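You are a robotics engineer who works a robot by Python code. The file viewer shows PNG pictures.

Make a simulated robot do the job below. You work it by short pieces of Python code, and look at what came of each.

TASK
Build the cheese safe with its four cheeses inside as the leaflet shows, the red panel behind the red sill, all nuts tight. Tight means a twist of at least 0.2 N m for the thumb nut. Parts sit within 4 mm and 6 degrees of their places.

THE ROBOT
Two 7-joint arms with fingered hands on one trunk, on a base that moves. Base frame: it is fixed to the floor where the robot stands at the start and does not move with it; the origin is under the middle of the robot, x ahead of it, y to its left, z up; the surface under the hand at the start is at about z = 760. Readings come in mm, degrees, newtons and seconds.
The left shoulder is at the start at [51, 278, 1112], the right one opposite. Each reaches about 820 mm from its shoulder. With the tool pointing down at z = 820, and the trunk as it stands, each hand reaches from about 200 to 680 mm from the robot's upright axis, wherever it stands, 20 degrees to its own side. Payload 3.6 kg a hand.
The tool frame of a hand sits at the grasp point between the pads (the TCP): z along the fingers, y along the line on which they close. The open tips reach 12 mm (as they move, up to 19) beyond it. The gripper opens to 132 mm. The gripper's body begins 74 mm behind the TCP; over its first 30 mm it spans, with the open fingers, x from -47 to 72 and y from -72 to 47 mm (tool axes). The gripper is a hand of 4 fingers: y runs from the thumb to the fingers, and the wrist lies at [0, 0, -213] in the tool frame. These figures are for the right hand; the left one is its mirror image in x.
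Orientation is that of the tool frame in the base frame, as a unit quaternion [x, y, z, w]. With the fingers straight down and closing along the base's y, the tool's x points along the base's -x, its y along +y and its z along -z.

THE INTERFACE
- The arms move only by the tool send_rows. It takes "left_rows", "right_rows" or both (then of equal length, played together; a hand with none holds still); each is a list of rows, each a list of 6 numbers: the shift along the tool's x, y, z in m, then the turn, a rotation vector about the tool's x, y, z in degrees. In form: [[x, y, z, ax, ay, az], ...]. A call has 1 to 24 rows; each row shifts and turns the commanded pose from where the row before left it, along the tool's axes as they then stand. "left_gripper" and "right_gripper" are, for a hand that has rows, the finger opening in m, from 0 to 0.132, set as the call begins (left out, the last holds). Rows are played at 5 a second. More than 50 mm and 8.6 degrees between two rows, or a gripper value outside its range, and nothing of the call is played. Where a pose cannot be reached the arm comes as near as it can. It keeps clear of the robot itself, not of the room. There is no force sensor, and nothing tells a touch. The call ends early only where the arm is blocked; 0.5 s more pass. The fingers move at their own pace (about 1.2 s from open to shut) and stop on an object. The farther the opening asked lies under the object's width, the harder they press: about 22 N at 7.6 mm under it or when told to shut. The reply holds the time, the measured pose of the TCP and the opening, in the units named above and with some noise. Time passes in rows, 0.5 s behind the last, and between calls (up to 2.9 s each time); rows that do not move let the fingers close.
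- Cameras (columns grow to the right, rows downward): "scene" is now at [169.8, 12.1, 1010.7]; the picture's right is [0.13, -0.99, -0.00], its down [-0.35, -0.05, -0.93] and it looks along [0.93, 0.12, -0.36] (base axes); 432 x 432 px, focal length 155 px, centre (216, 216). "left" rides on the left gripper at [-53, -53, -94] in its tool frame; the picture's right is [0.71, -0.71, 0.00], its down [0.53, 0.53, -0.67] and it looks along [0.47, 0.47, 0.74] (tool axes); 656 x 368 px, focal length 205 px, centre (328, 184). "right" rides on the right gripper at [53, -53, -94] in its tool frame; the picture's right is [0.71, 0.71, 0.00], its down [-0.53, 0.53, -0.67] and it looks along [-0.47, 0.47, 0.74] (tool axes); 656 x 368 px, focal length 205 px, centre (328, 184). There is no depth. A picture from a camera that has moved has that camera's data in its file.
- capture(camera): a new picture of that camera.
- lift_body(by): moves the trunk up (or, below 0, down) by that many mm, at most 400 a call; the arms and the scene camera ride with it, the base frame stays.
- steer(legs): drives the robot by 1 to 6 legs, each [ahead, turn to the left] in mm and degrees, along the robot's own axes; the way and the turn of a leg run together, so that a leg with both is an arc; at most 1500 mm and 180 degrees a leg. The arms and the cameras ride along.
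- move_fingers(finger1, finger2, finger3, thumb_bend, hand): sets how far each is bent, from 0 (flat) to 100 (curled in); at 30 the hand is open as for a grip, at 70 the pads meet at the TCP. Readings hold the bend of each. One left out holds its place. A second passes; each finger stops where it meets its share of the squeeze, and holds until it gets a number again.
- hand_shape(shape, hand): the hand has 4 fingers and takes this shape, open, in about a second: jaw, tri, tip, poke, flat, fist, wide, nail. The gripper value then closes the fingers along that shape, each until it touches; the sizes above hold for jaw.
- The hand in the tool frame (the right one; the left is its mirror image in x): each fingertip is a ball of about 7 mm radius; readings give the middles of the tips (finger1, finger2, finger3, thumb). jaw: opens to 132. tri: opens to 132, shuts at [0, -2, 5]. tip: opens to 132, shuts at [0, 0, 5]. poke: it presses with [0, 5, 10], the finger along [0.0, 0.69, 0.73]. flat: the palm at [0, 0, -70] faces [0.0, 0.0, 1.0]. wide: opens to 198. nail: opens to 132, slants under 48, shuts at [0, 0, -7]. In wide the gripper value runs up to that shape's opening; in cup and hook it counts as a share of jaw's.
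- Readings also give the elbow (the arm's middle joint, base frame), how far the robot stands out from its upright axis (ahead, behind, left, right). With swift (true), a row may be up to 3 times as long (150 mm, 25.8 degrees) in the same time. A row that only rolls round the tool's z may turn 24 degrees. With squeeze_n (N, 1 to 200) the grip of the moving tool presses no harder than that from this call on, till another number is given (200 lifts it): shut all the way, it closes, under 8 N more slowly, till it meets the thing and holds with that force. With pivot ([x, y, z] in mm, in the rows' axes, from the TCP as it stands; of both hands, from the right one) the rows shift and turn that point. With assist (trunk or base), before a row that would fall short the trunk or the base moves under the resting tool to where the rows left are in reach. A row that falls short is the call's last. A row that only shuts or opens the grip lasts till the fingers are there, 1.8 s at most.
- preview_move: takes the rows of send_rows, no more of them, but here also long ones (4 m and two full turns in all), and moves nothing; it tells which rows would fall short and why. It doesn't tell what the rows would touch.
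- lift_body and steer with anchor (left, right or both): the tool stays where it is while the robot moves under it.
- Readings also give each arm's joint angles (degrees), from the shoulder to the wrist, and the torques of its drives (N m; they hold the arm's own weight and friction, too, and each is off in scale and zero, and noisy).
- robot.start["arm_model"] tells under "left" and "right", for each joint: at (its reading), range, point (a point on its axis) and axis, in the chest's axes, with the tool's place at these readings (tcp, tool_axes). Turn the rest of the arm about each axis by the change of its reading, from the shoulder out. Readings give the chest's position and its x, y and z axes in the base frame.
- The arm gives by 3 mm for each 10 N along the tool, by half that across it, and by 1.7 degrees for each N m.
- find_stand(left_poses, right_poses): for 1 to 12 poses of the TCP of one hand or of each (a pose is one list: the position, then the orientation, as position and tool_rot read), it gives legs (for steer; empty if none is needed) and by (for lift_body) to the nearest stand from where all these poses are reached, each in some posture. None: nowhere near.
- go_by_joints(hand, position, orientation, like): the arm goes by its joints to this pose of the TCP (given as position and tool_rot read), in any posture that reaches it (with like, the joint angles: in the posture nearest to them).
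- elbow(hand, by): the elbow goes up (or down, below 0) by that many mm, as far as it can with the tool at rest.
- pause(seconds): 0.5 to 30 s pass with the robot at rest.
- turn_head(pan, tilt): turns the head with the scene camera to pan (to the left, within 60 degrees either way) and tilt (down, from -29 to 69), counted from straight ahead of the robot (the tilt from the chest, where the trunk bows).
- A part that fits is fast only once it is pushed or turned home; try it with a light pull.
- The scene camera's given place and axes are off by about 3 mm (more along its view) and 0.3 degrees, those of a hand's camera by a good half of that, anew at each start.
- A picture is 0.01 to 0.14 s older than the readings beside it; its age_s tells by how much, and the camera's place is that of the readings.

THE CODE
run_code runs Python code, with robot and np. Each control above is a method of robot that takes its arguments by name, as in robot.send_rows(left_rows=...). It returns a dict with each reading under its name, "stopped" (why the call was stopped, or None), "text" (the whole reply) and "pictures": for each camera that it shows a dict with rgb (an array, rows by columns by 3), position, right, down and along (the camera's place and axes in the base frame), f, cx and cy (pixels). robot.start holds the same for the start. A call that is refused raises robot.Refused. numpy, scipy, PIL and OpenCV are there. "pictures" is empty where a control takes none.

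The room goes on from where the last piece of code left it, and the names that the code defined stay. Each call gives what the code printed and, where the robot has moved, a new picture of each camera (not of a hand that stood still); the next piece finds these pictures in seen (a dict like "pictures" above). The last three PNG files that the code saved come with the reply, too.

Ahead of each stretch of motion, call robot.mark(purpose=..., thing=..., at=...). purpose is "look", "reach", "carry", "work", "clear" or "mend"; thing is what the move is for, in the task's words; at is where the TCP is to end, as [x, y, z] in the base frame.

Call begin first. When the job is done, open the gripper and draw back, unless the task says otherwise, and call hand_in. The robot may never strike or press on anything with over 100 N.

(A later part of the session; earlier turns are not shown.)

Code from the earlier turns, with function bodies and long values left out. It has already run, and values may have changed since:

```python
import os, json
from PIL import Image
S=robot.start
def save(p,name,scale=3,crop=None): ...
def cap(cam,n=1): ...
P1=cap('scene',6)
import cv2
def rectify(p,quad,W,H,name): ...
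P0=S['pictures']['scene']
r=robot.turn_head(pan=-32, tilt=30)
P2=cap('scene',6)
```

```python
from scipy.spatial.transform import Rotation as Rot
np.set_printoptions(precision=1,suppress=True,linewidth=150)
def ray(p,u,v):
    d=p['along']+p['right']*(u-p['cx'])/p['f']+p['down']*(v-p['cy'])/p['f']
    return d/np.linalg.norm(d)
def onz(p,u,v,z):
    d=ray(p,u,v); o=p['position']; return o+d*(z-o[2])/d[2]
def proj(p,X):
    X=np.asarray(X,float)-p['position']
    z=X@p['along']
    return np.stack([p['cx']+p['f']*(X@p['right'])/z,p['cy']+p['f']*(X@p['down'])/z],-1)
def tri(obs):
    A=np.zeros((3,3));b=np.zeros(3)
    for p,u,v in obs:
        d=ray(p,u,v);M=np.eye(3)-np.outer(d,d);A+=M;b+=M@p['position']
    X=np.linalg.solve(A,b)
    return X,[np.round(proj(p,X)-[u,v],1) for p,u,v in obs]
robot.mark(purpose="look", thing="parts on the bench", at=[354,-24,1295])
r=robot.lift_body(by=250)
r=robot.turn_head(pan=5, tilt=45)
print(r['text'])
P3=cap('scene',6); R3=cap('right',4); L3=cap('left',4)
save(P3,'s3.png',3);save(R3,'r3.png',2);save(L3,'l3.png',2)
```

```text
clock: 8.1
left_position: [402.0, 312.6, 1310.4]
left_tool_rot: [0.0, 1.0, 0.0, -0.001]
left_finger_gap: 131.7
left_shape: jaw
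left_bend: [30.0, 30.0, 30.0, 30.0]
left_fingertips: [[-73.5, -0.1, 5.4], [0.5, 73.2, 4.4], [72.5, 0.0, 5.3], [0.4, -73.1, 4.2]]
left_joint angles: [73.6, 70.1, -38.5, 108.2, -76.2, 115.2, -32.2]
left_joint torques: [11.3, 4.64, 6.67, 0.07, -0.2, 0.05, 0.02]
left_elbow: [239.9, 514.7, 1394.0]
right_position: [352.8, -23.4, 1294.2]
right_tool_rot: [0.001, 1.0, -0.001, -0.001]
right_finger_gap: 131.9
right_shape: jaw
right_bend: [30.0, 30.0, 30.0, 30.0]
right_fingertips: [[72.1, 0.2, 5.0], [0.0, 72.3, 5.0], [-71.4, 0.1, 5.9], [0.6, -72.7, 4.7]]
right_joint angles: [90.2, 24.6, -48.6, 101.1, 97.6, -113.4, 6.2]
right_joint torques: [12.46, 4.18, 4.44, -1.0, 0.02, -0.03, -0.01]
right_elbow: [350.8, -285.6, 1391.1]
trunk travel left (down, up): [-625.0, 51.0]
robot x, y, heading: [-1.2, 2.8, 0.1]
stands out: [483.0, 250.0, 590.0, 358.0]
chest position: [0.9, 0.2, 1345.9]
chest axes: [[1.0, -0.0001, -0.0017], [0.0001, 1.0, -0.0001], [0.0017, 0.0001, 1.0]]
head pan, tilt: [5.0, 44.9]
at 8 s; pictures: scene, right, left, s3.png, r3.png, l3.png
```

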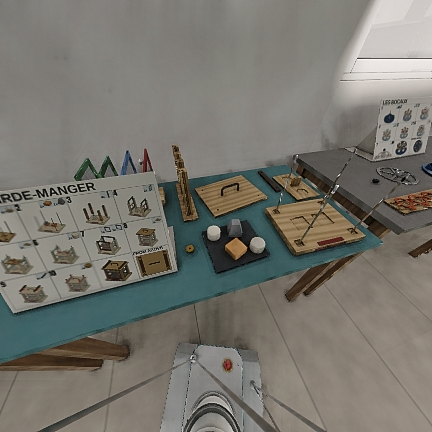

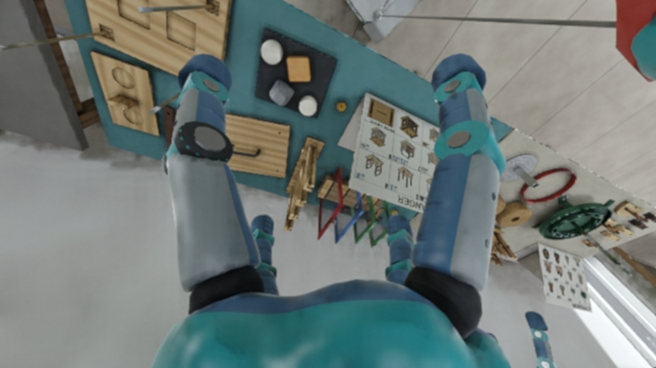

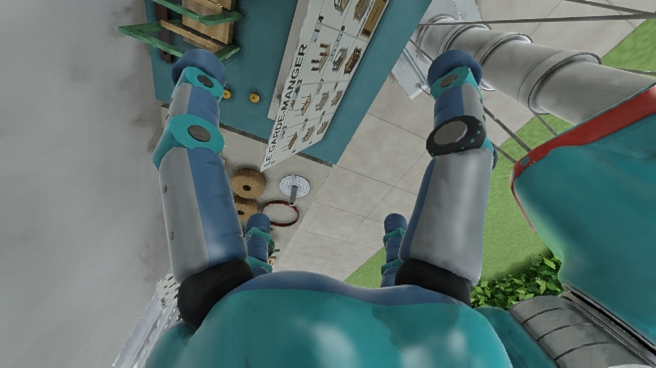

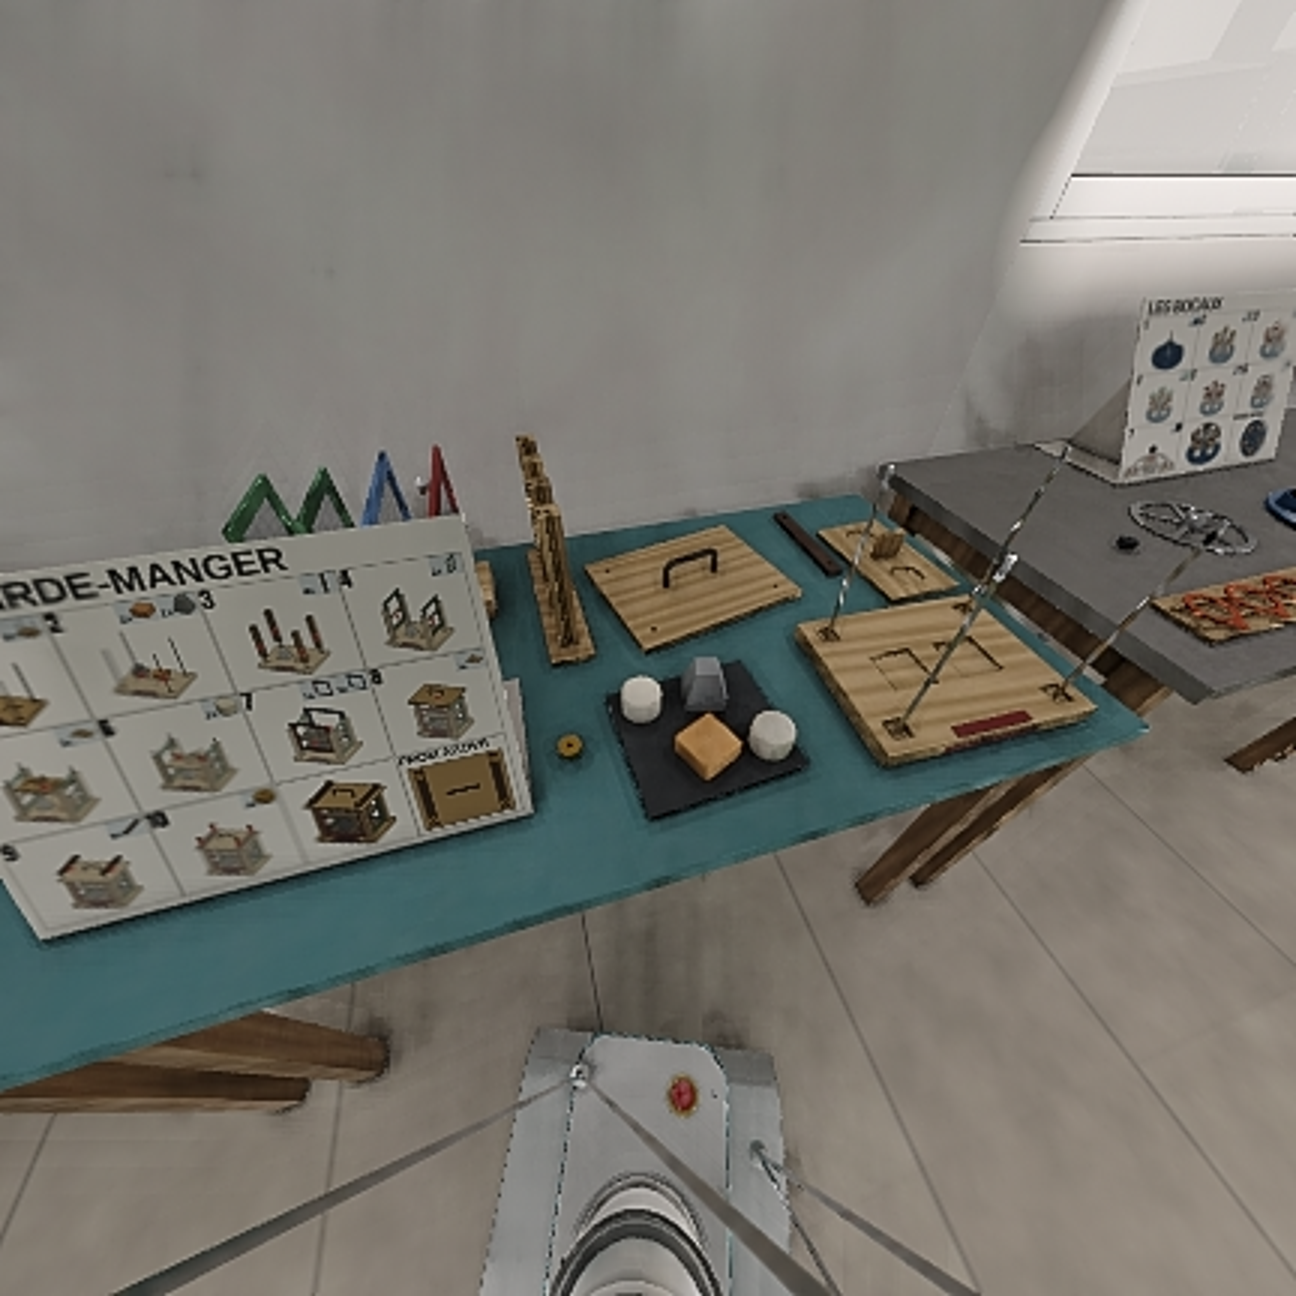

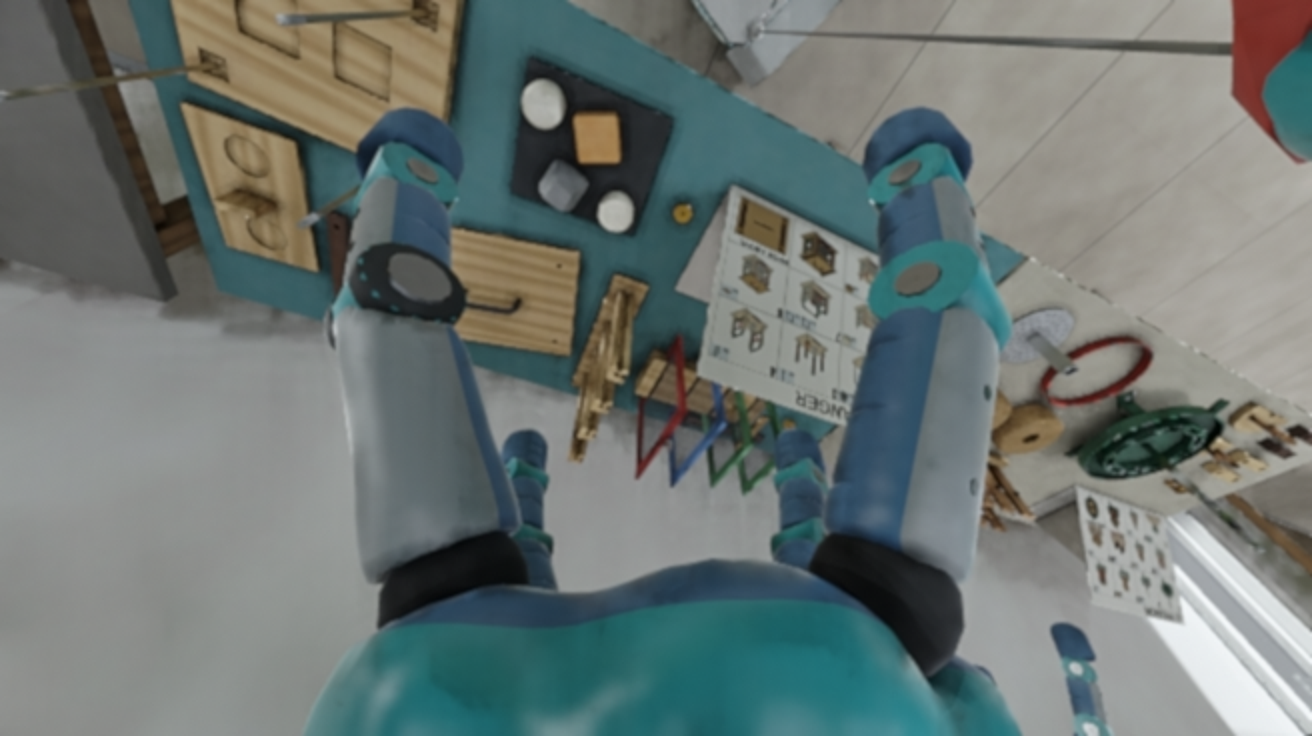

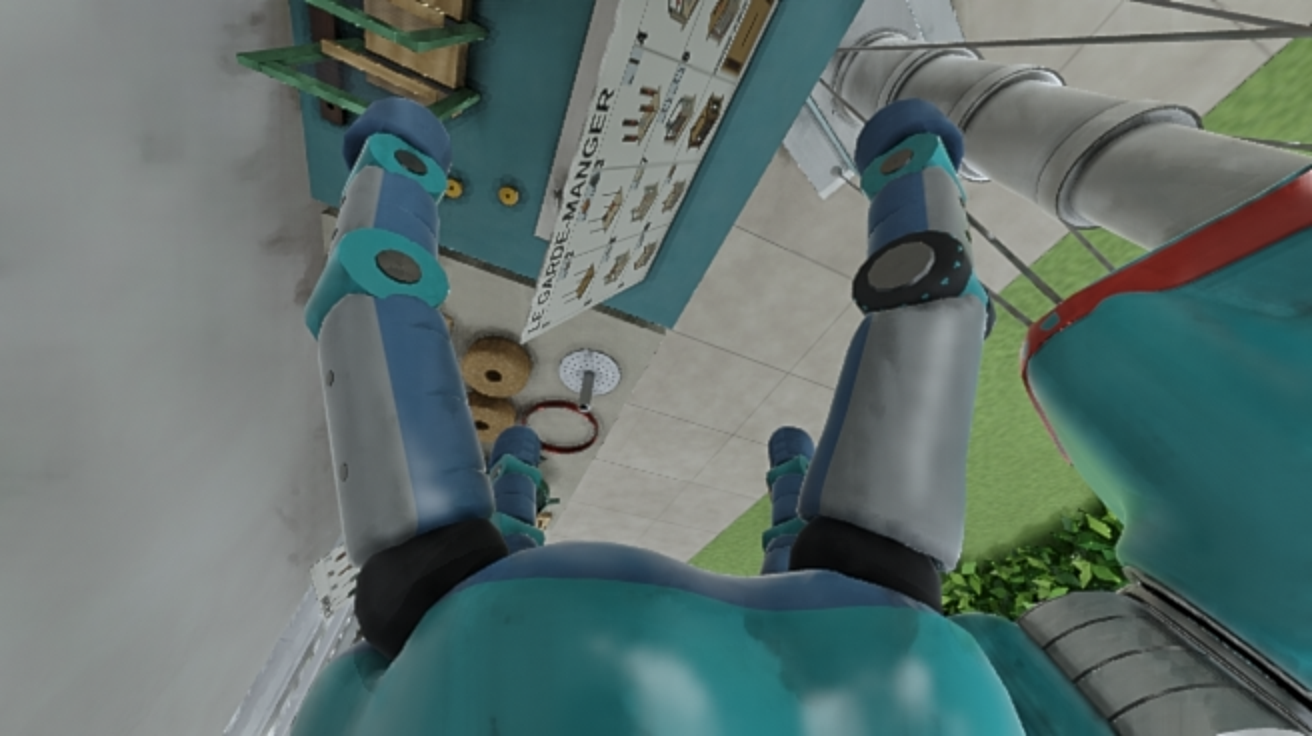

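```python
from PIL import ImageDraw
def ortho(p,z,xr,yr,s=1.0,name=None,grid=100,gain=1.3,marks=None):
    # picture: up=+x, right=-y
    H=int((xr[1]-xr[0])*s);W=int((yr[1]-yr[0])*s)
    xs=xr[1]-(np.arange(H)+.5)/s; ys=yr[1]-(np.arange(W)+.5)/s
    X=np.stack(np.broadcast_arrays(xs[:,None],ys[None,:],z),-1).astype(float)
    uv=proj(p,X)-0.5
    dep=(X-p['position'])@p['along']
    uv[dep<=0]=-100
    o=cv2.remap(np.asarray(p['rgb']).astype(np.float32),uv[...,0].astype(np.float32),uv[...,1].astype(np.float32),cv2.INTER_CUBIC)
    im=Image.fromarray(np.clip(o*gain,0,255).astype(np.uint8))
    d=ImageDraw.Draw(im,'RGBA')
    if grid:
        for x in np.arange(np.ceil(xr[0]/grid)*grid,xr[1],grid):
            d.line([(0,(xr[1]-x)*s),(W,(xr[1]-x)*s)],fill=(255,255,0,70));d.text((2,(xr[1]-x)*s),str(int(x)),fill=(255,255,0,255))
        for y in np.arange(np.ceil(yr[0]/grid)*grid,yr[1],grid):
            d.line([((yr[1]-y)*s,0),((yr[1]-y)*s,H)],fill=(255,255,0,70));d.text(((yr[1]-y)*s+2,2),str(int(y)),fill=(255,255,0,255))
    if marks is not None:
        for m in marks:
            a,b=(yr[1]-m[1])*s,(xr[1]-m[0])*s
            d.line([(a-5,b),(a+5,b)],fill=(255,0,0,255));d.line([(a,b-5),(a,b+5)],fill=(255,0,0,255))
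    if name: im.save(name)
    return im
R0=S['pictures']['right'];L0=S['pictures']['left']
ortho(P3,760,(200,1100),(-700,800),1.0,'o1.png')
ortho(R3,760,(200,1100),(-700,800),1.0,'o2.png')
ortho(L3,760,(200,1100),(-700,800),1.0,'o3.png')
# nut by the slate
print(tri([(P0,551/3,808/3),(P1,844/3,816/3),(P2,92/3,863/3),(P3,569/3,744/3),(R0,694/2,305/2),(R3,682/2,213/2)]))
# rod tops
print(tri([(P0,957/3,460/3),(P2,502/3,345/3),(P3,891/3,466/3),(R3,302/2,222/2)]))
print(tri([(P0,1186/3,458/3),(P2,640/3,338/3),(P3,1012/3,558/3),(R3,282/2,19/2)]))
print(tri([(P0,1153/3,461/3),(P2,655/3,353/3),(P3,1069/3,447/3)]))
```

```text
(array([442.1, 120.3, 773.4]), [array([0.5, 0.2]), array([ 0.7, -0.4]), array([-1.2,  0.9]), array([0.5, 0.8]), array([0. , 0.5]), array([0.1, 0.9])])
(array([ 636.8, -198.3, 1021.4]), [array([ 0.3, -0.6]), array([0.1, 0.2]), array([0.4, 0.8]), array([0.7, 1.5])])
(array([ 488.2, -251.1, 1018.8]), [array([ 0.5, -0.7]), array([0.3, 1.1]), array([ 0.8, -0.6]), array([1.8, 1.4])])
(array([ 707.6, -404.8, 1021.5]), [array([ 0.1, -0.6]), array([0.1, 0.5]), array([-0.1,  0.1])])
at 8 s; pictures: o1.png, o2.png, o3.png
```

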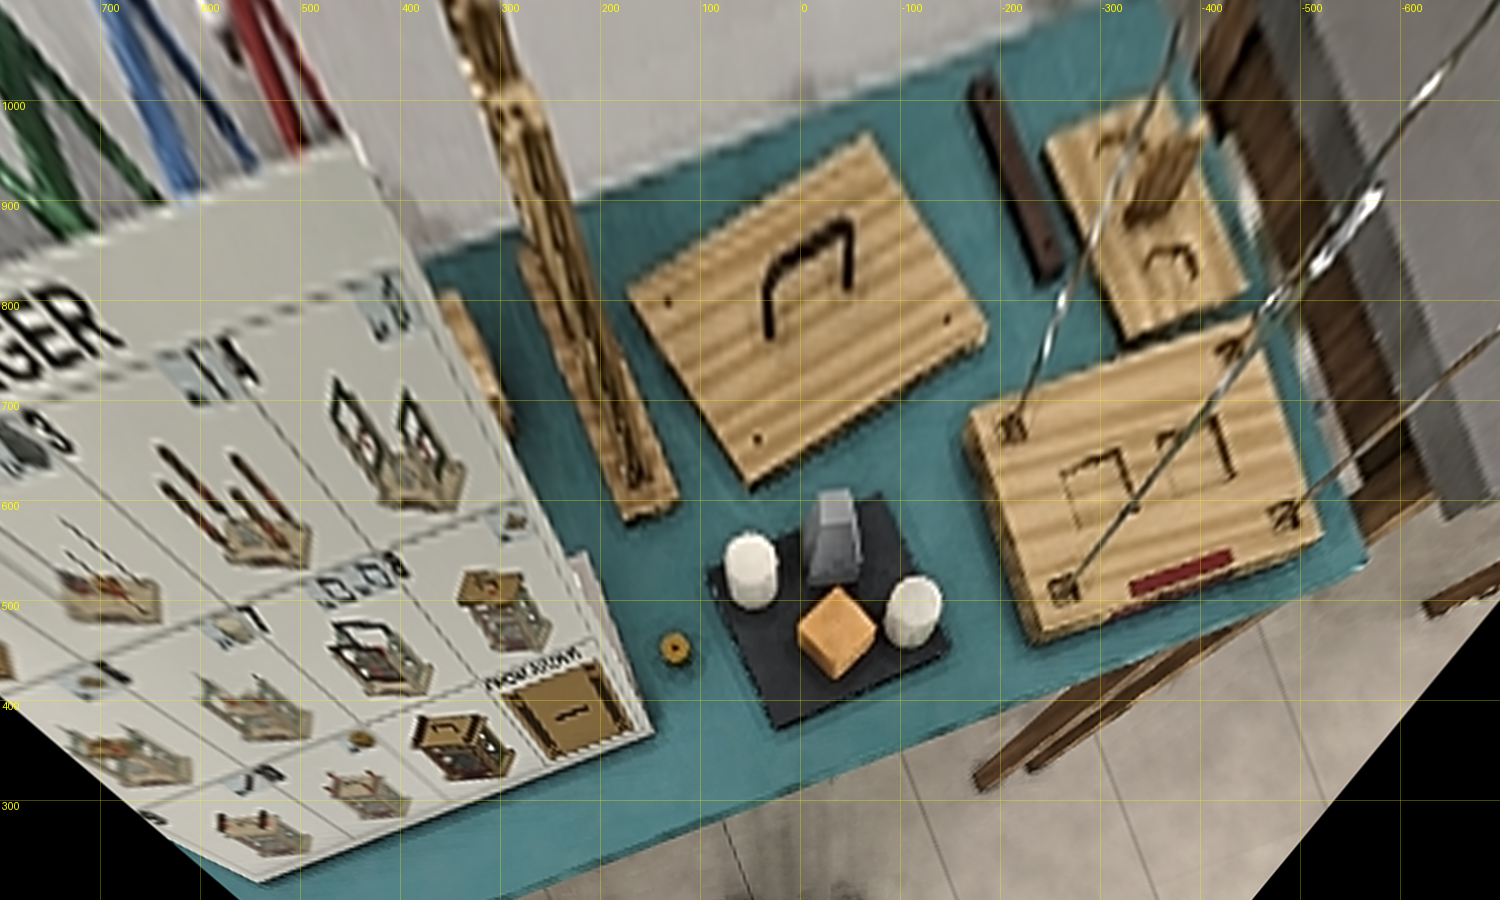

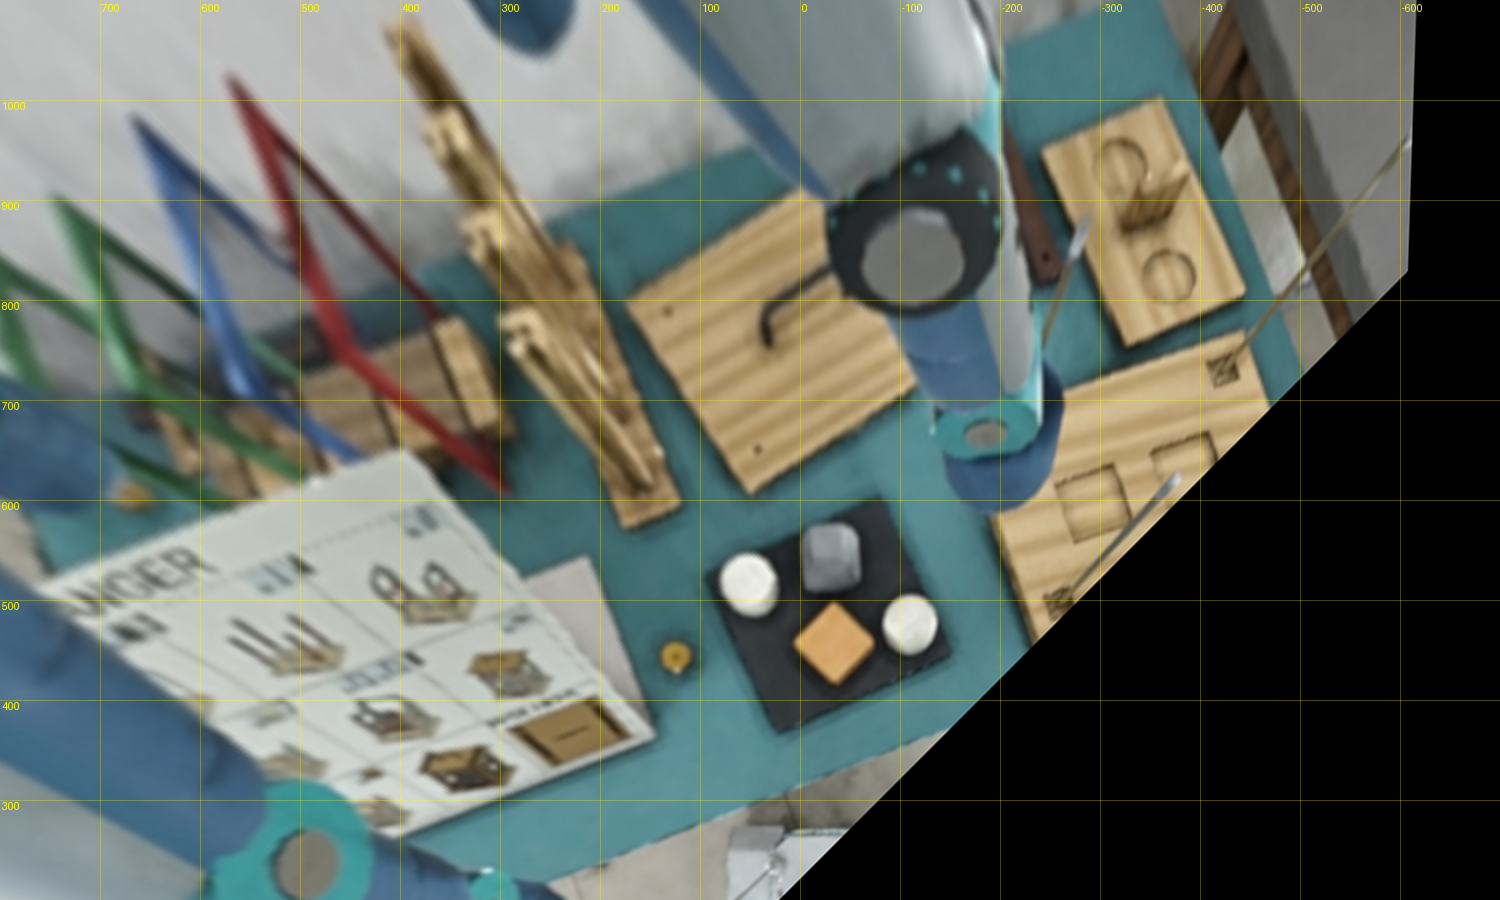

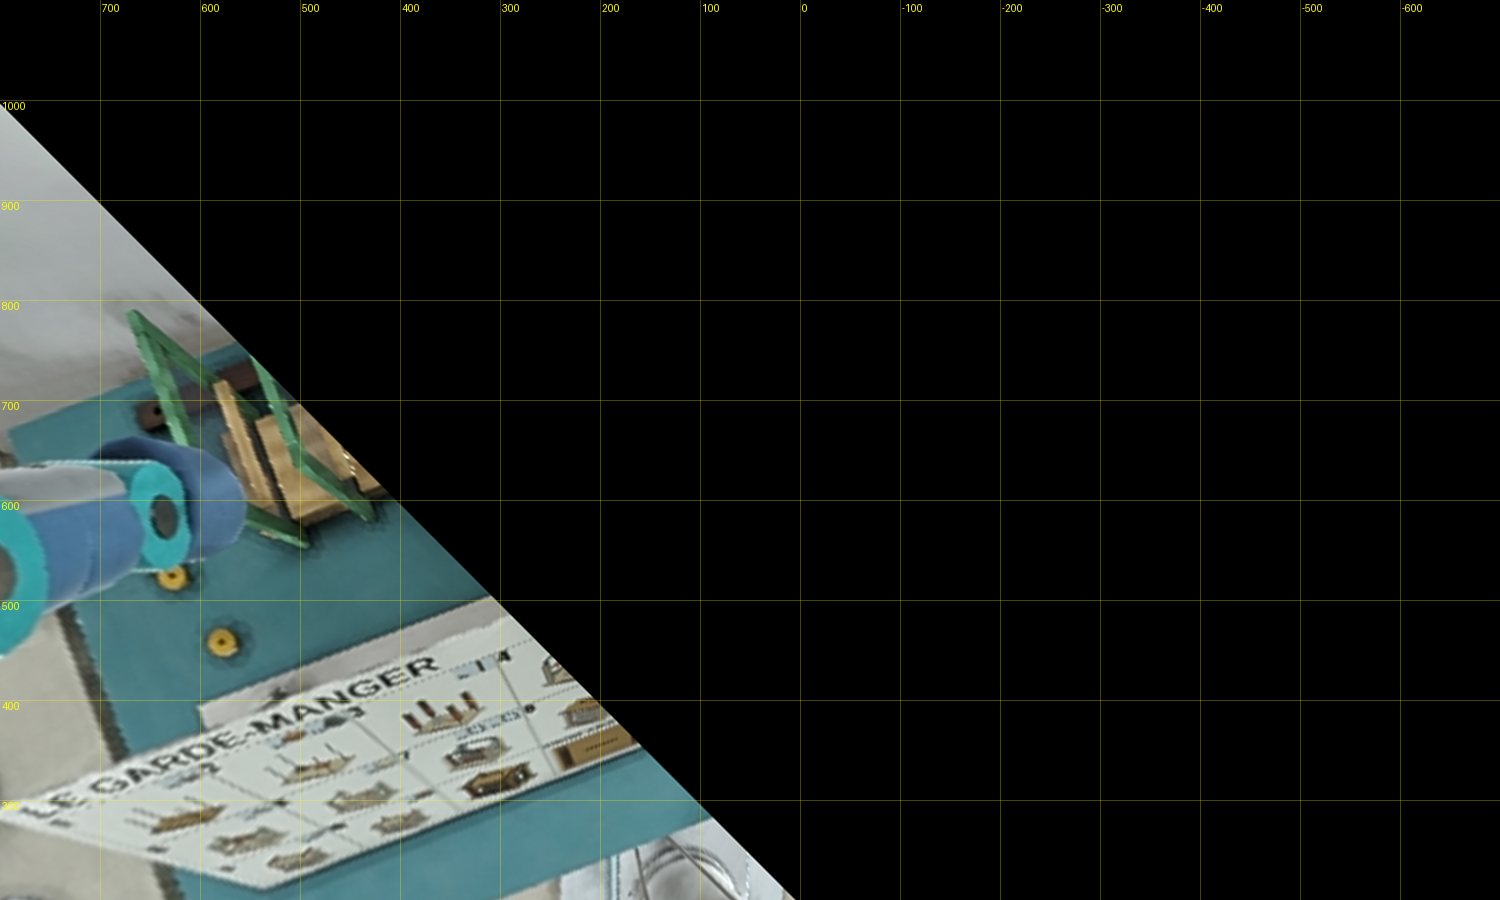

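```python
print('mount',tri([(P3,580/3,1076/3),(R3,760/2,30/2),(R0,785/2,38/2)]))
print('base FL',tri([(P3,540/3,1030/3),(R3,750/2,85/2),(R0,772/2,106/2)]))
for nm,(u,v) in {'baseFR':(772,1055),'baseFL':(540,1030),'base right side':(790,1250),'base left side':(482,1280)}.items():
    print(nm,[onz(P3,u/3,v/3,z) for z in (100,200,300)])
print('leg R foot',onz(P3,868/3,903/3,0),onz(P2,722/3,912/3,0),onz(P0,1040/3,1236/3,0))
print('leg R2 foot',onz(P3,918/3,886/3,0),onz(P2,752/3,866/3,0),onz(P0,1115/3,1202/3,0))
print('leg L foot',onz(P3,385/3,1060/3,0),onz(P1,400/3,1218/3,0),onz(P3,305/3,1092/3,0),onz(P1,325/3,1172/3,0))
print('leaflet top right',tri([(P0,452/3,450/3),(P1,820/3,438/3),(P3,463/3,514/3),(R3,700/2,376/2)]))
print('leaflet top left',tri([(P1,368/3,440/3),(L3,523/2,343/2)]))
print('leaflet bottom right',tri([(P0,476/3,906/3),(P1,765/3,878/3),(P3,533/3,815/3),(R3,733/2,185/2),(R0,767/2,268/2)]))
print('table corner FR',tri([(P2,820/3,577/3),(P3,1147/3,725/3)]))
print('table corner BR',tri([(P3,860/3,494/3),(R3,219/2,290/2),(P0,897/3,606/3)]))
print('table corner FL',tri([(P1,97/3,806/3),(L3,672/2,330/2),(L0,680/2,428/2),(R0,1162/2,352/2)]))
print('red far top',tri([(P3,437/3,445/3),(R3,638/2,478/2)]))
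print('blue far top',tri([(P3,383/3,451/3),(R3,673/2,487/2)]))
print('green far top',tri([(P3,323/3,467/3),(R3,712/2,487/2)]))
print('green2 far top',tri([(P3,262/3,475/3),(R3,745/2,492/2),(L3,237/2,58/2)]))
print('post near top',tri([(P3,547/3,510/3),(R3,616/2,376/2),(P0,562/3,513/3),(P1,905/3,510/3)]))
print('post far top',tri([(P3,524/3,438/3),(R3,577/2,455/2)]))
# floor/wall line
print('wall foot',onz(L3,225/2,730/2,0),onz(L3,300/2,600/2,0))
```

```text
mount (array([183.9, 107.2, 286.6]), [array([0.8, 1. ]), array([-0.9,  1.2]), array([1.1, 0.5])])
base FL (array([245.6, 207.5, 141.2]), [array([0.7, 0.1]), array([0.4, 1.2]), array([-0. , -0.7])])
baseFR [array([ 251.1, -211.8,  100. ]), array([ 242.7, -192.3,  200. ]), array([ 234.4, -172.8,  300. ])]
baseFL [array([249.1, 218.9, 100. ]), array([240.9, 200.1, 200. ]), array([232.8, 181.2, 300. ])]
base right side [array([  31.4, -216.3,  100. ]), array([  42.6, -196.5,  200. ]), array([  53.8, -176.6,  300. ])]
base left side [array([-34.6, 232.2, 100. ]), array([-17.5, 212.2, 200. ]), array([ -0.5, 192.2, 300. ])]
leg R foot [ 558.8 -489.3    0. ] [ 563.5 -493.3    0. ] [ 557.7 -496.1    0. ]
leg R2 foot [ 608.7 -621.5    0. ] [ 610.7 -624.3    0. ] [ 607.9 -627.5   -0. ]
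leg L foot [185.5 531.2   0. ] [159.5 533.7   0. ] [128.3 661.    0. ] [106.8 669.2   0. ]
leaflet top right (array([ 503.1,  196.8, 1024.7]), [array([-1.1,  0. ]), array([ 0.4, -0.7]), array([-0.3,  0.2]), array([-1.1, -0.3])])
leaflet top left (array([ 353.6,  582.5, 1026.6]), [array([0.5, 0.2]), array([0.3, 0.5])])
leaflet bottom right (array([363.1, 143.3, 764.1]), [array([-0.2, -0.3]), array([-0.3, -0.1]), array([0.3, 0.1]), array([-0.3,  0.2]), array([ 0.3, -0.3])])
table corner FR (array([ 540.6, -568.3,  759.8]), [array([-0.3,  0. ]), array([0.4, 0.2])])
table corner BR (array([1102.6, -353.3,  766.2]), [array([-0.1,  0.2]), array([-0.9, -0.5]), array([-0.5, -0.2])])
table corner FL (array([ 95.1, 574.2, 759.2]), [array([-0.2,  0.2]), array([ 0.3, -0.5]), array([-0.5,  0.8]), array([-0.4, -0.1])])
red far top (array([773.2, 349.5, 972.7]), [array([-0.,  0.]), array([-0., -0.])])
blue far top (array([749.1, 414.7, 972.3]), [array([-0.2, -0.1]), array([-0.1, -0.1])])
green far top (array([702.3, 471.4, 968.5]), [array([0., 0.]), array([ 0., -0.])])
green2 far top (array([680. , 539.7, 963.6]), [array([0.4, 0.5]), array([-0.7,  1. ]), array([2.9, 2.1])])
post near top (array([614.3, 156.6, 971.2]), [array([ 0.6, -0.1]), array([-0.3, -0.2]), array([-1.3,  0.9]), array([ 0.6, -1. ])])
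post far top (array([791.4, 230. , 977.6]), [array([0.6, 0.3]), array([0.6, 0.6])])
wall foot [-1287.9 15428.8     0. ] [-141.6 5551.8    0. ]
at 8 s; pictures: none, as the robot has not moved
```

```python
from scipy.optimize import least_squares
AM=S['arm_model']
def fk(hand,q,full=False):
    m=AM[hand]; R=np.eye(3); t=np.zeros(3); pts=[];axs=[]
    for i in range(7):
        a=np.array(m['axis'][i]);a=a/np.linalg.norm(a);p=np.array(m['point'][i])
        pts.append(R@p+t);axs.append(R@a)
        th=np.radians(q[i]-m['at'][i]);K=np.array([[0,-a[2],a[1]],[a[2],0,-a[0]],[-a[1],a[0],0]])
        Ri=np.eye(3)+np.sin(th)*K+(1-np.cos(th))*K@K
        t=R@(p-Ri@p)+t; R=R@Ri
    T=np.array(m['tool_axes']).T
    if full: return R@np.array(m['tcp'])+t,R@T,np.array(pts),np.array(axs)
    return R@np.array(m['tcp'])+t,R@T
def chest(r): return np.array(r['chest position']),np.array(r['chest axes']).T
cp,cR=chest(r)
for h in ('left','right'):
    p,R=fk(h,r[h+'_joint angles']);print(cp+cR@p,r[h+'_position'],Rot.from_matrix(cR@R).as_quat())
def ik(hand,p,R,q0,margin=3,it=60):
    rg=np.array(AM[hand]['range']);lo=rg[:,0]+margin;hi=rg[:,1]-margin
    q=np.clip(np.array(q0,float),lo,hi)
    for k in range(it):
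        pp,RR,pts,axs=fk(hand,q,True)
        e=np.r_[p-pp,200*Rot.from_matrix(R@RR.T).as_rotvec()]
        if np.linalg.norm(e)<0.3: break
        J=np.r_[np.cross(axs,pp-pts).T,200*axs.T]
        n=np.linalg.norm(e)
        if n>80:e=e*80/n
        act=np.ones(7,bool)
        for _ in range(3):
            Ja=J*act;dq=np.degrees(Ja.T@np.linalg.solve(Ja@Ja.T+100*np.eye(6),e))
            bad=((q>=hi)&(dq>0))|((q<=lo)&(dq<0))
            if not bad.any():break
            act&=~bad
        q=np.clip(q+dq,lo,hi)
    pp,RR=fk(hand,q)
    return q,np.linalg.norm(np.r_[p-pp,200*Rot.from_matrix(R@RR.T).as_rotvec()])
def Rz(a): return Rot.from_euler('z',a,degrees=True).as_matrix()
RD=np.diag([-1.,1,-1])
def down(yaw): return Rz(yaw)@RD
TH=21.3
def uv2xy(u,v,z=0): return Rz(TH)@np.array([u,v,z],float)
def xy2uv(p): 
    p=np.array(list(p)+[0]*(3-len(p)),float); return Rz(-TH)@p
_,_,pts,_=fk('left',AM['left']['at'],True)
print(np.linalg.norm(pts[3]-pts[1]),np.linalg.norm(pts[5]-pts[3]))
for e in (2,10,30,60,90,120,144):
    q=list(AM['left']['at']);q[3]=e;_,_,pts,_=fk('left',q,True);print(e,np.linalg.norm(pts[5]-pts[1]))
# stay rods: intersect planes
def plane(p,a,b):
    n=np.cross(ray(p,*a),ray(p,*b));n/=np.linalg.norm(n);return n,n@p['position']
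n1,d1=plane(P3,(580/3,1076/3),(135/3,1290/3));n1b,d1b=plane(P3,(580/3,1076/3),(825/3,1290/3))
n2,d2=plane(R3,(760/2,32/2),(1230/2,48/2));n3,d3=plane(L3,(840/2,51/2),(1310/2,35/2))
for (na,da),(nb,db) in [((n1,d1),(n2,d2)),((n1b,d1b),(n3,d3)),((n1,d1),(n3,d3)),((n1b,d1b),(n2,d2))]:
    print([np.linalg.solve(np.array([na,nb,[0,0,1]]),[da,db,z]) for z in (290,760,1200)])
```

```text
[ 401.2  313.4 1313.5] [402.0, 312.6, 1310.4] [0. 1. 0. 0.]
[ 352.3  -24.  1296.1] [352.8, -23.4, 1294.2] [ 0.  1. -0. -0.]
313.3017714600414 289.4713284593139
2 600.8724437508939
10 602.7448798500242
30 594.6141007373423
60 548.8274479419316
90 465.7269654281359
120 351.0367943306183
144 241.87194942813423
[array([194. ,  95.5, 290. ]), array([140.6, 125.3, 760. ]), array([  90.7,  153.3, 1200. ])]
[array([188.4, 114.1, 290. ]), array([151.4,  16.9, 760. ]), array([ 116.8,  -74.1, 1200. ])]
[array([186.3, 111.9, 290. ]), array([178.3,  45.2, 760. ]), array([ 170.7,  -17.2, 1200. ])]
[array([184.3, 105.7, 290. ]), array([182.8,  80.9, 760. ]), array([ 181.4,   57.7, 1200. ])]
at 8 s; pictures: none, as the robot has not moved
```

```python
TG={'cheese':(444,-198,800),'pocketR':(445,-565,810),'rodFLhi':(369,-406,1245),'rodBRhi':(522,-627,1245),'rodFRhi':(363,-625,1245),'rodBRlo':(522,-627,980),'rodFRlo':(363,-625,980),'rodFLlo':(369,-406,980),
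'post1':(629,-77,960),'post4':(821,-73,960),'post4hi':(821,-73,1150),'red':(760,45,960),'green2':(760,255,960),'green2hi':(760,255,1200),'lid':(733,-281,800),'shelf':(690,-615,800),'strap1':(779,-515,770),'nut1':(456,-42,770),'nut2':(631,381,770),'nut3':(710,404,770),'nut4':(795,413,770),'strap2':(870,280,770)}
seeds=[np.array(s,float) for s in ([74,70,-38,108,-76,110,-32],[60,110,-30,60,-76,90,-32],[60,130,-60,60,-40,90,0],[40,60,-20,90,-76,70,-32],[90,40,-50,100,-90,100,0],[0,100,60,60,-76,70,0])]
def reach(stand,tg,cz,hand='left',margin=6):
    u,v,h=stand; B=Rz(h); p=B.T@(np.array(tg,float)-[u,v,cz])
    best=None
    for s in seeds:
        for yw in (0,):
            pp,RR=fk(hand,s); yaw=np.degrees(np.arctan2(RR[1,1],RR[0,1]))-90
            q,e=ik(hand,p,down(yaw),s,margin,it=40)
            if e<1: return q
    return None
for st in [(100,-250,-60),(90,-200,-60),(100,-150,-70),(90,-300,-50),(130,-150,-85),(100,-200,-70)]:
    out={}
    for k,t in TG.items():
        out[k]=''.join('x' if reach(st,t,cz) is not None else '.' for cz in (1150,1250,1350))
    print(st,out)
```

```text
(100, -250, -60) {'cheese': '.xx', 'pocketR': 'xxx', 'rodFLhi': 'xxx', 'rodBRhi': 'xxx', 'rodFRhi': 'xxx', 'rodBRlo': 'xxx', 'rodFRlo': 'xxx', 'rodFLlo': '.xx', 'post1': 'xxx', 'post4': 'xxx', 'post4hi': 'xxx', 'red': 'xxx', 'green2': 'xxx', 'green2hi': '.xx', 'lid': 'xxx', 'shelf': 'x..', 'strap1': 'x..', 'nut1': '.xx', 'nut2': 'x..', 'nut3': '...', 'nut4': '...', 'strap2': '...'}
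(90, -200, -60) {'cheese': '.xx', 'pocketR': 'xxx', 'rodFLhi': 'xxx', 'rodBRhi': '.xx', 'rodFRhi': 'xxx', 'rodBRlo': 'xxx', 'rodFRlo': 'xxx', 'rodFLlo': 'xxx', 'post1': 'xxx', 'post4': 'xxx', 'post4hi': 'xxx', 'red': 'xxx', 'green2': 'xxx', 'green2hi': 'xxx', 'lid': 'xxx', 'shelf': '...', 'strap1': '...', 'nut1': '.xx', 'nut2': 'xx.', 'nut3': '...', 'nut4': '...', 'strap2': '...'}
(100, -150, -70) {'cheese': '.xx', 'pocketR': 'xxx', 'rodFLhi': 'xxx', 'rodBRhi': '.xx', 'rodFRhi': 'xxx', 'rodBRlo': 'xxx', 'rodFRlo': 'xxx', 'rodFLlo': 'xxx', 'post1': '.xx', 'post4': 'xxx', 'post4hi': 'xxx', 'red': 'xxx', 'green2': 'xxx', 'green2hi': 'xxx', 'lid': 'xxx', 'shelf': '...', 'strap1': '...', 'nut1': '..x', 'nut2': 'xx.', 'nut3': 'x..', 'nut4': '...', 'strap2': '...'}
(90, -300, -50) {'cheese': '.xx', 'pocketR': 'xxx', 'rodFLhi': 'xxx', 'rodBRhi': 'xxx', 'rodFRhi': 'xxx', 'rodBRlo': 'xxx', 'rodFRlo': 'xxx', 'rodFLlo': '.xx', 'post1': 'xxx', 'post4': 'xxx', 'post4hi': 'xxx', 'red': 'xxx', 'green2': 'xx.', 'green2hi': '..x', 'lid': 'xxx', 'shelf': '...', 'strap1': '...', 'nut1': '.xx', 'nut2': '...', 'nut3': '...', 'nut4': '...', 'strap2': '...'}
(130, -150, -85) {'cheese': '...', 'pocketR': 'xxx', 'rodFLhi': 'xx.', 'rodBRhi': 'xxx', 'rodFRhi': 'xxx', 'rodBRlo': 'xxx', 'rodFRlo': 'xxx', 'rodFLlo': '..x', 'post1': '..x', 'post4': 'xxx', 'post4hi': '..x', 'red': 'xxx', 'green2': 'xxx', 'green2hi': 'x..', 'lid': 'xxx', 'shelf': 'xx.', 'strap1': 'xx.', 'nut1': '.xx', 'nut2': 'x..', 'nut3': '...', 'nut4': '...', 'strap2': '...'}
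(100, -200, -70) {'cheese': '...', 'pocketR': 'xxx', 'rodFLhi': 'xxx', 'rodBRhi': 'xxx', 'rodFRhi': 'xxx', 'rodBRlo': 'xxx', 'rodFRlo': 'xxx', 'rodFLlo': 'xxx', 'post1': '.xx', 'post4': 'xxx', 'post4hi': 'xxx', 'red': 'xxx', 'green2': 'xxx', 'green2hi': '.x.', 'lid': 'xxx', 'shelf': 'x..', 'strap1': 'x..', 'nut1': '..x', 'nut2': 'x..', 'nut3': '...', 'nut4': '...', 'strap2': '...'}
at 8 s; pictures: none, as the robot has not moved
```

```python
def crop(p,box,scale,gain=1.4):
    a=np.clip(np.asarray(p['rgb'])*gain,0,255).astype(np.uint8)
    im=Image.fromarray(a).crop(box);return im.resize((int(im.width*scale),int(im.height*scale)),Image.BICUBIC)
def hcat(ims,name=None):
    W=sum(i.width for i in ims)+5*(len(ims)-1);H=max(i.height for i in ims);o=Image.new('RGB',(W,H));x=0
    for i in ims:o.paste(i,(x,0));x+=i.width+5
    if name:o.save(name)
    return o
hcat([crop(P0,(170,160,210,250),9),crop(P1,(270,155,315,252),9),crop(R0,(270,180,330,300),7),crop(R3,(280,130,330,235),8)],'a.png')
hcat([crop(R0,(0,0,180,220),4),crop(P0,(280,145,432,290),5)],'b.png')
```

```text
at 8 s; pictures: a.png, b.png
```

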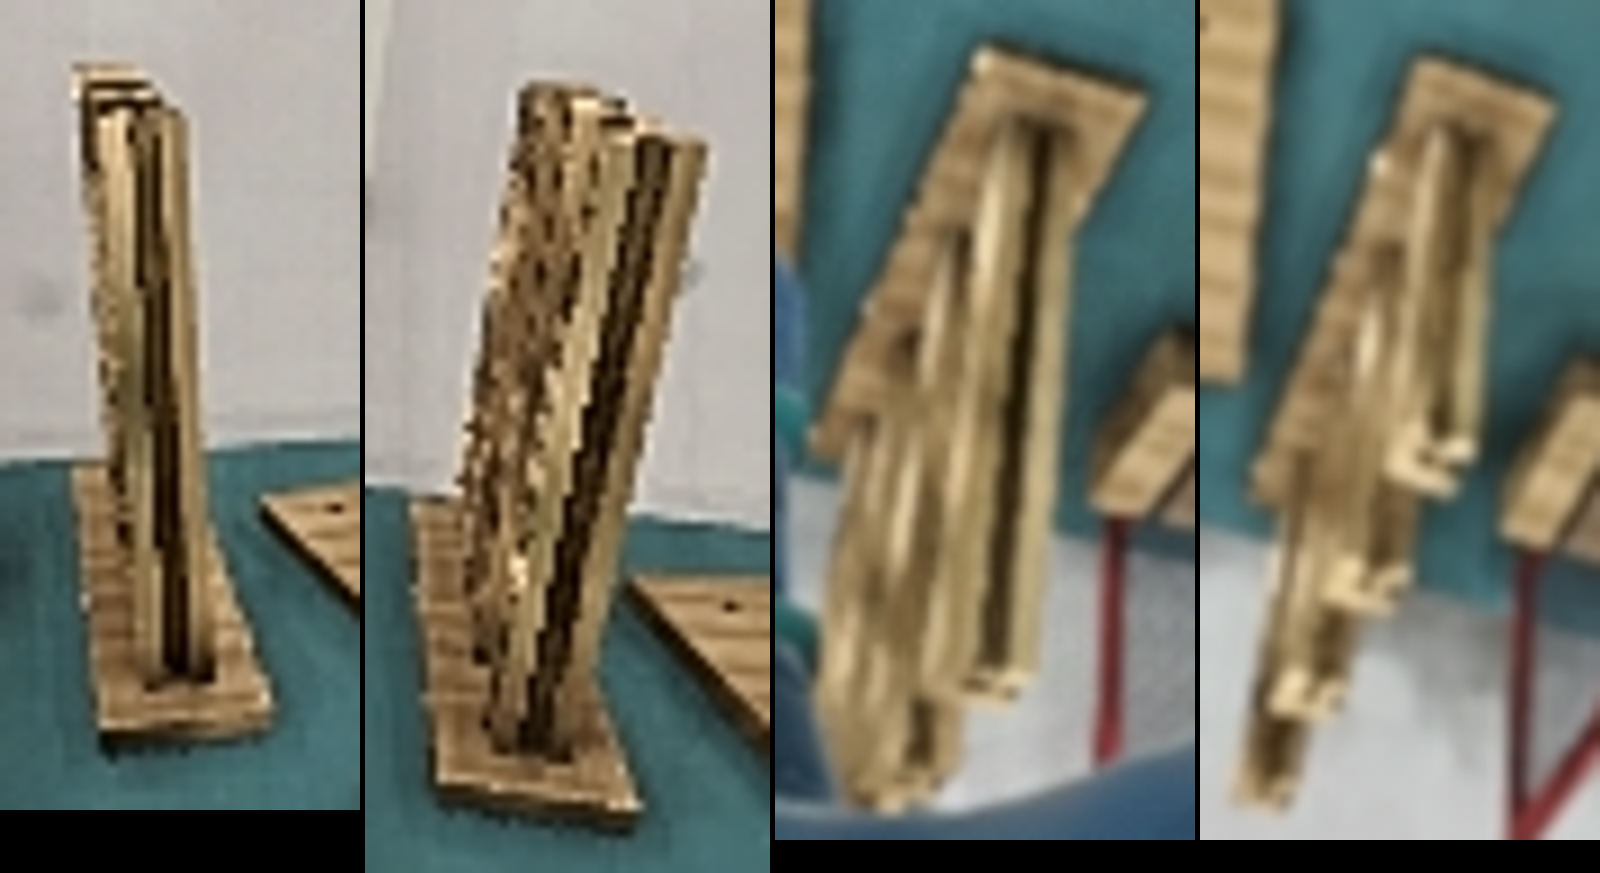

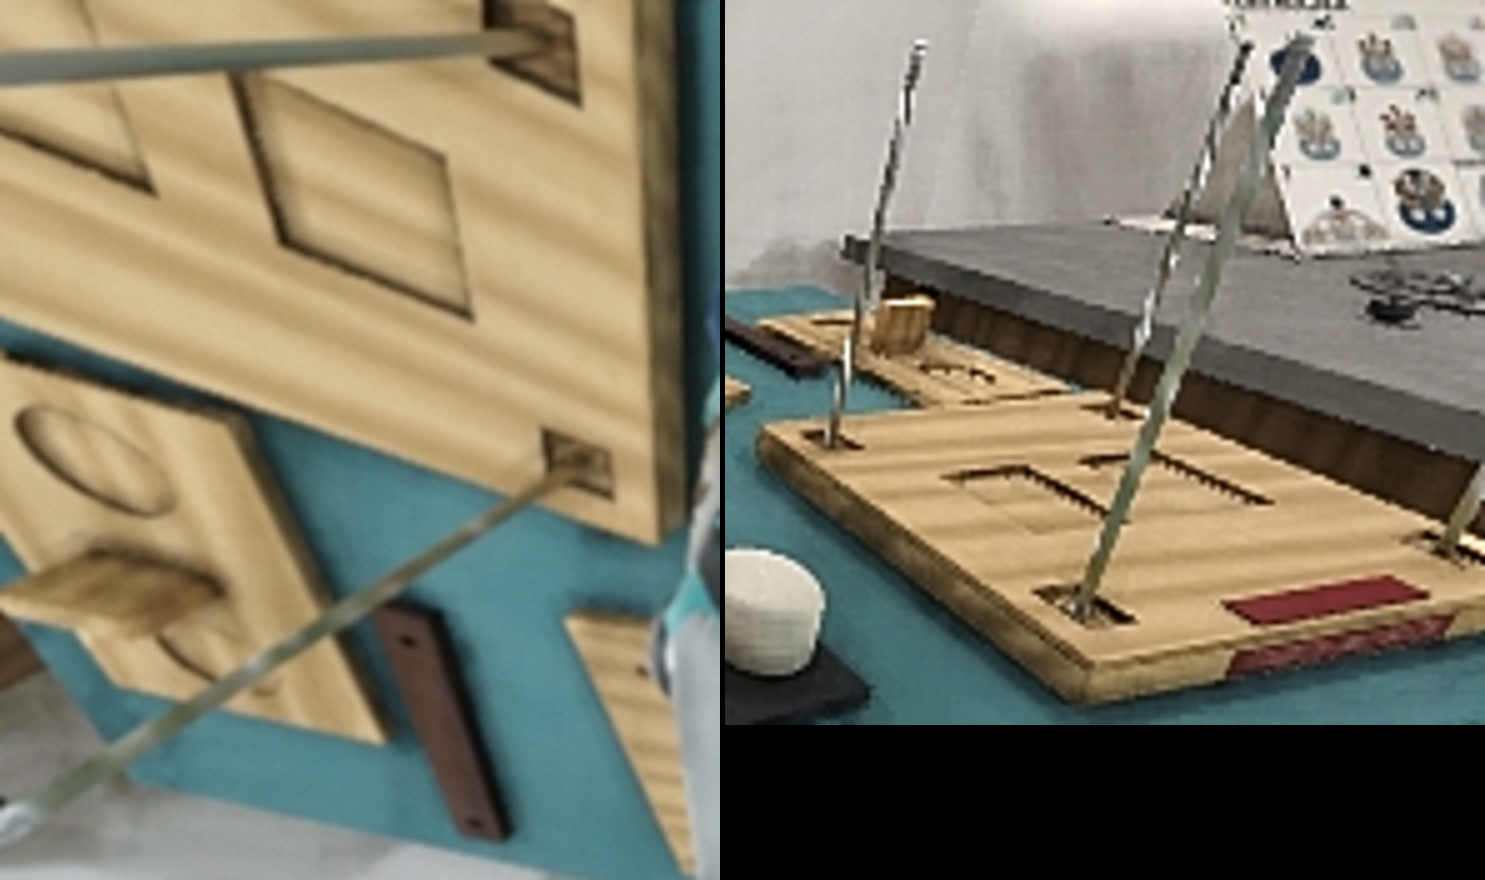

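```python
robot.mark(purpose="reach", thing="cheeses and base of the cheese safe", at=[680,-170,1310])
r=robot.steer(legs=[[0,-55.5],[248,18.8]])
print(r['text'])
print(xy2uv(r['robot x, y, heading'][:2]))
r=robot.turn_head(pan=25, tilt=50)
P4=cap('scene',6); R4=cap('right',4); L4=cap('left',4)
save(P4,'s3.png',3);save(R4,'r3.png',2);save(L4,'l3.png',2)
```

```text
clock: 13.1
left_position: [687.9, -173.7, 1312.8]
left_tool_rot: [0.325, 0.946, 0.0, 0.0]
left_finger_gap: 131.7
left_shape: jaw
left_bend: [30.0, 30.0, 30.0, 30.0]
left_fingertips: [[-73.5, -0.1, 5.4], [0.5, 73.2, 4.4], [72.5, 0.0, 5.3], [0.4, -73.1, 4.2]]
left_joint angles: [73.6, 70.1, -38.5, 108.2, -76.1, 115.2, -32.1]
left_joint torques: [10.74, 5.0, 6.51, 0.22, -0.29, -0.06, -0.01]
left_elbow: [688.3, 84.9, 1400.7]
right_position: [443.5, -409.0, 1294.4]
right_tool_rot: [0.325, 0.946, 0.0, 0.0]
right_finger_gap: 131.9
right_shape: jaw
right_bend: [30.0, 30.0, 30.0, 30.0]
right_fingertips: [[72.1, 0.2, 5.0], [0.0, 72.3, 5.0], [-71.4, 0.1, 5.9], [0.6, -72.7, 4.7]]
right_joint angles: [90.3, 24.5, -48.6, 101.0, 97.6, -113.4, 6.2]
right_joint torques: [11.7, 3.61, 3.96, -0.89, -0.1, 0.02, -0.06]
right_elbow: [283.4, -616.3, 1394.6]
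trunk travel left (down, up): [-623.0, 53.0]
robot x, y, heading: [181.2, -175.7, -38.1]
stands out: [482.0, 260.0, 590.0, 358.0]
chest position: [180.0, -174.1, 1345.9]
chest axes: [[0.7881, -0.6155, -0.0006], [0.6155, 0.7881, -0.0001], [0.0005, -0.0003, 1.0]]
head pan, tilt: [5.0, 44.9]
[ 105.  -229.5    0. ]
at 14 s; pictures: scene, right, left, s3.png, r3.png, l3.png
```

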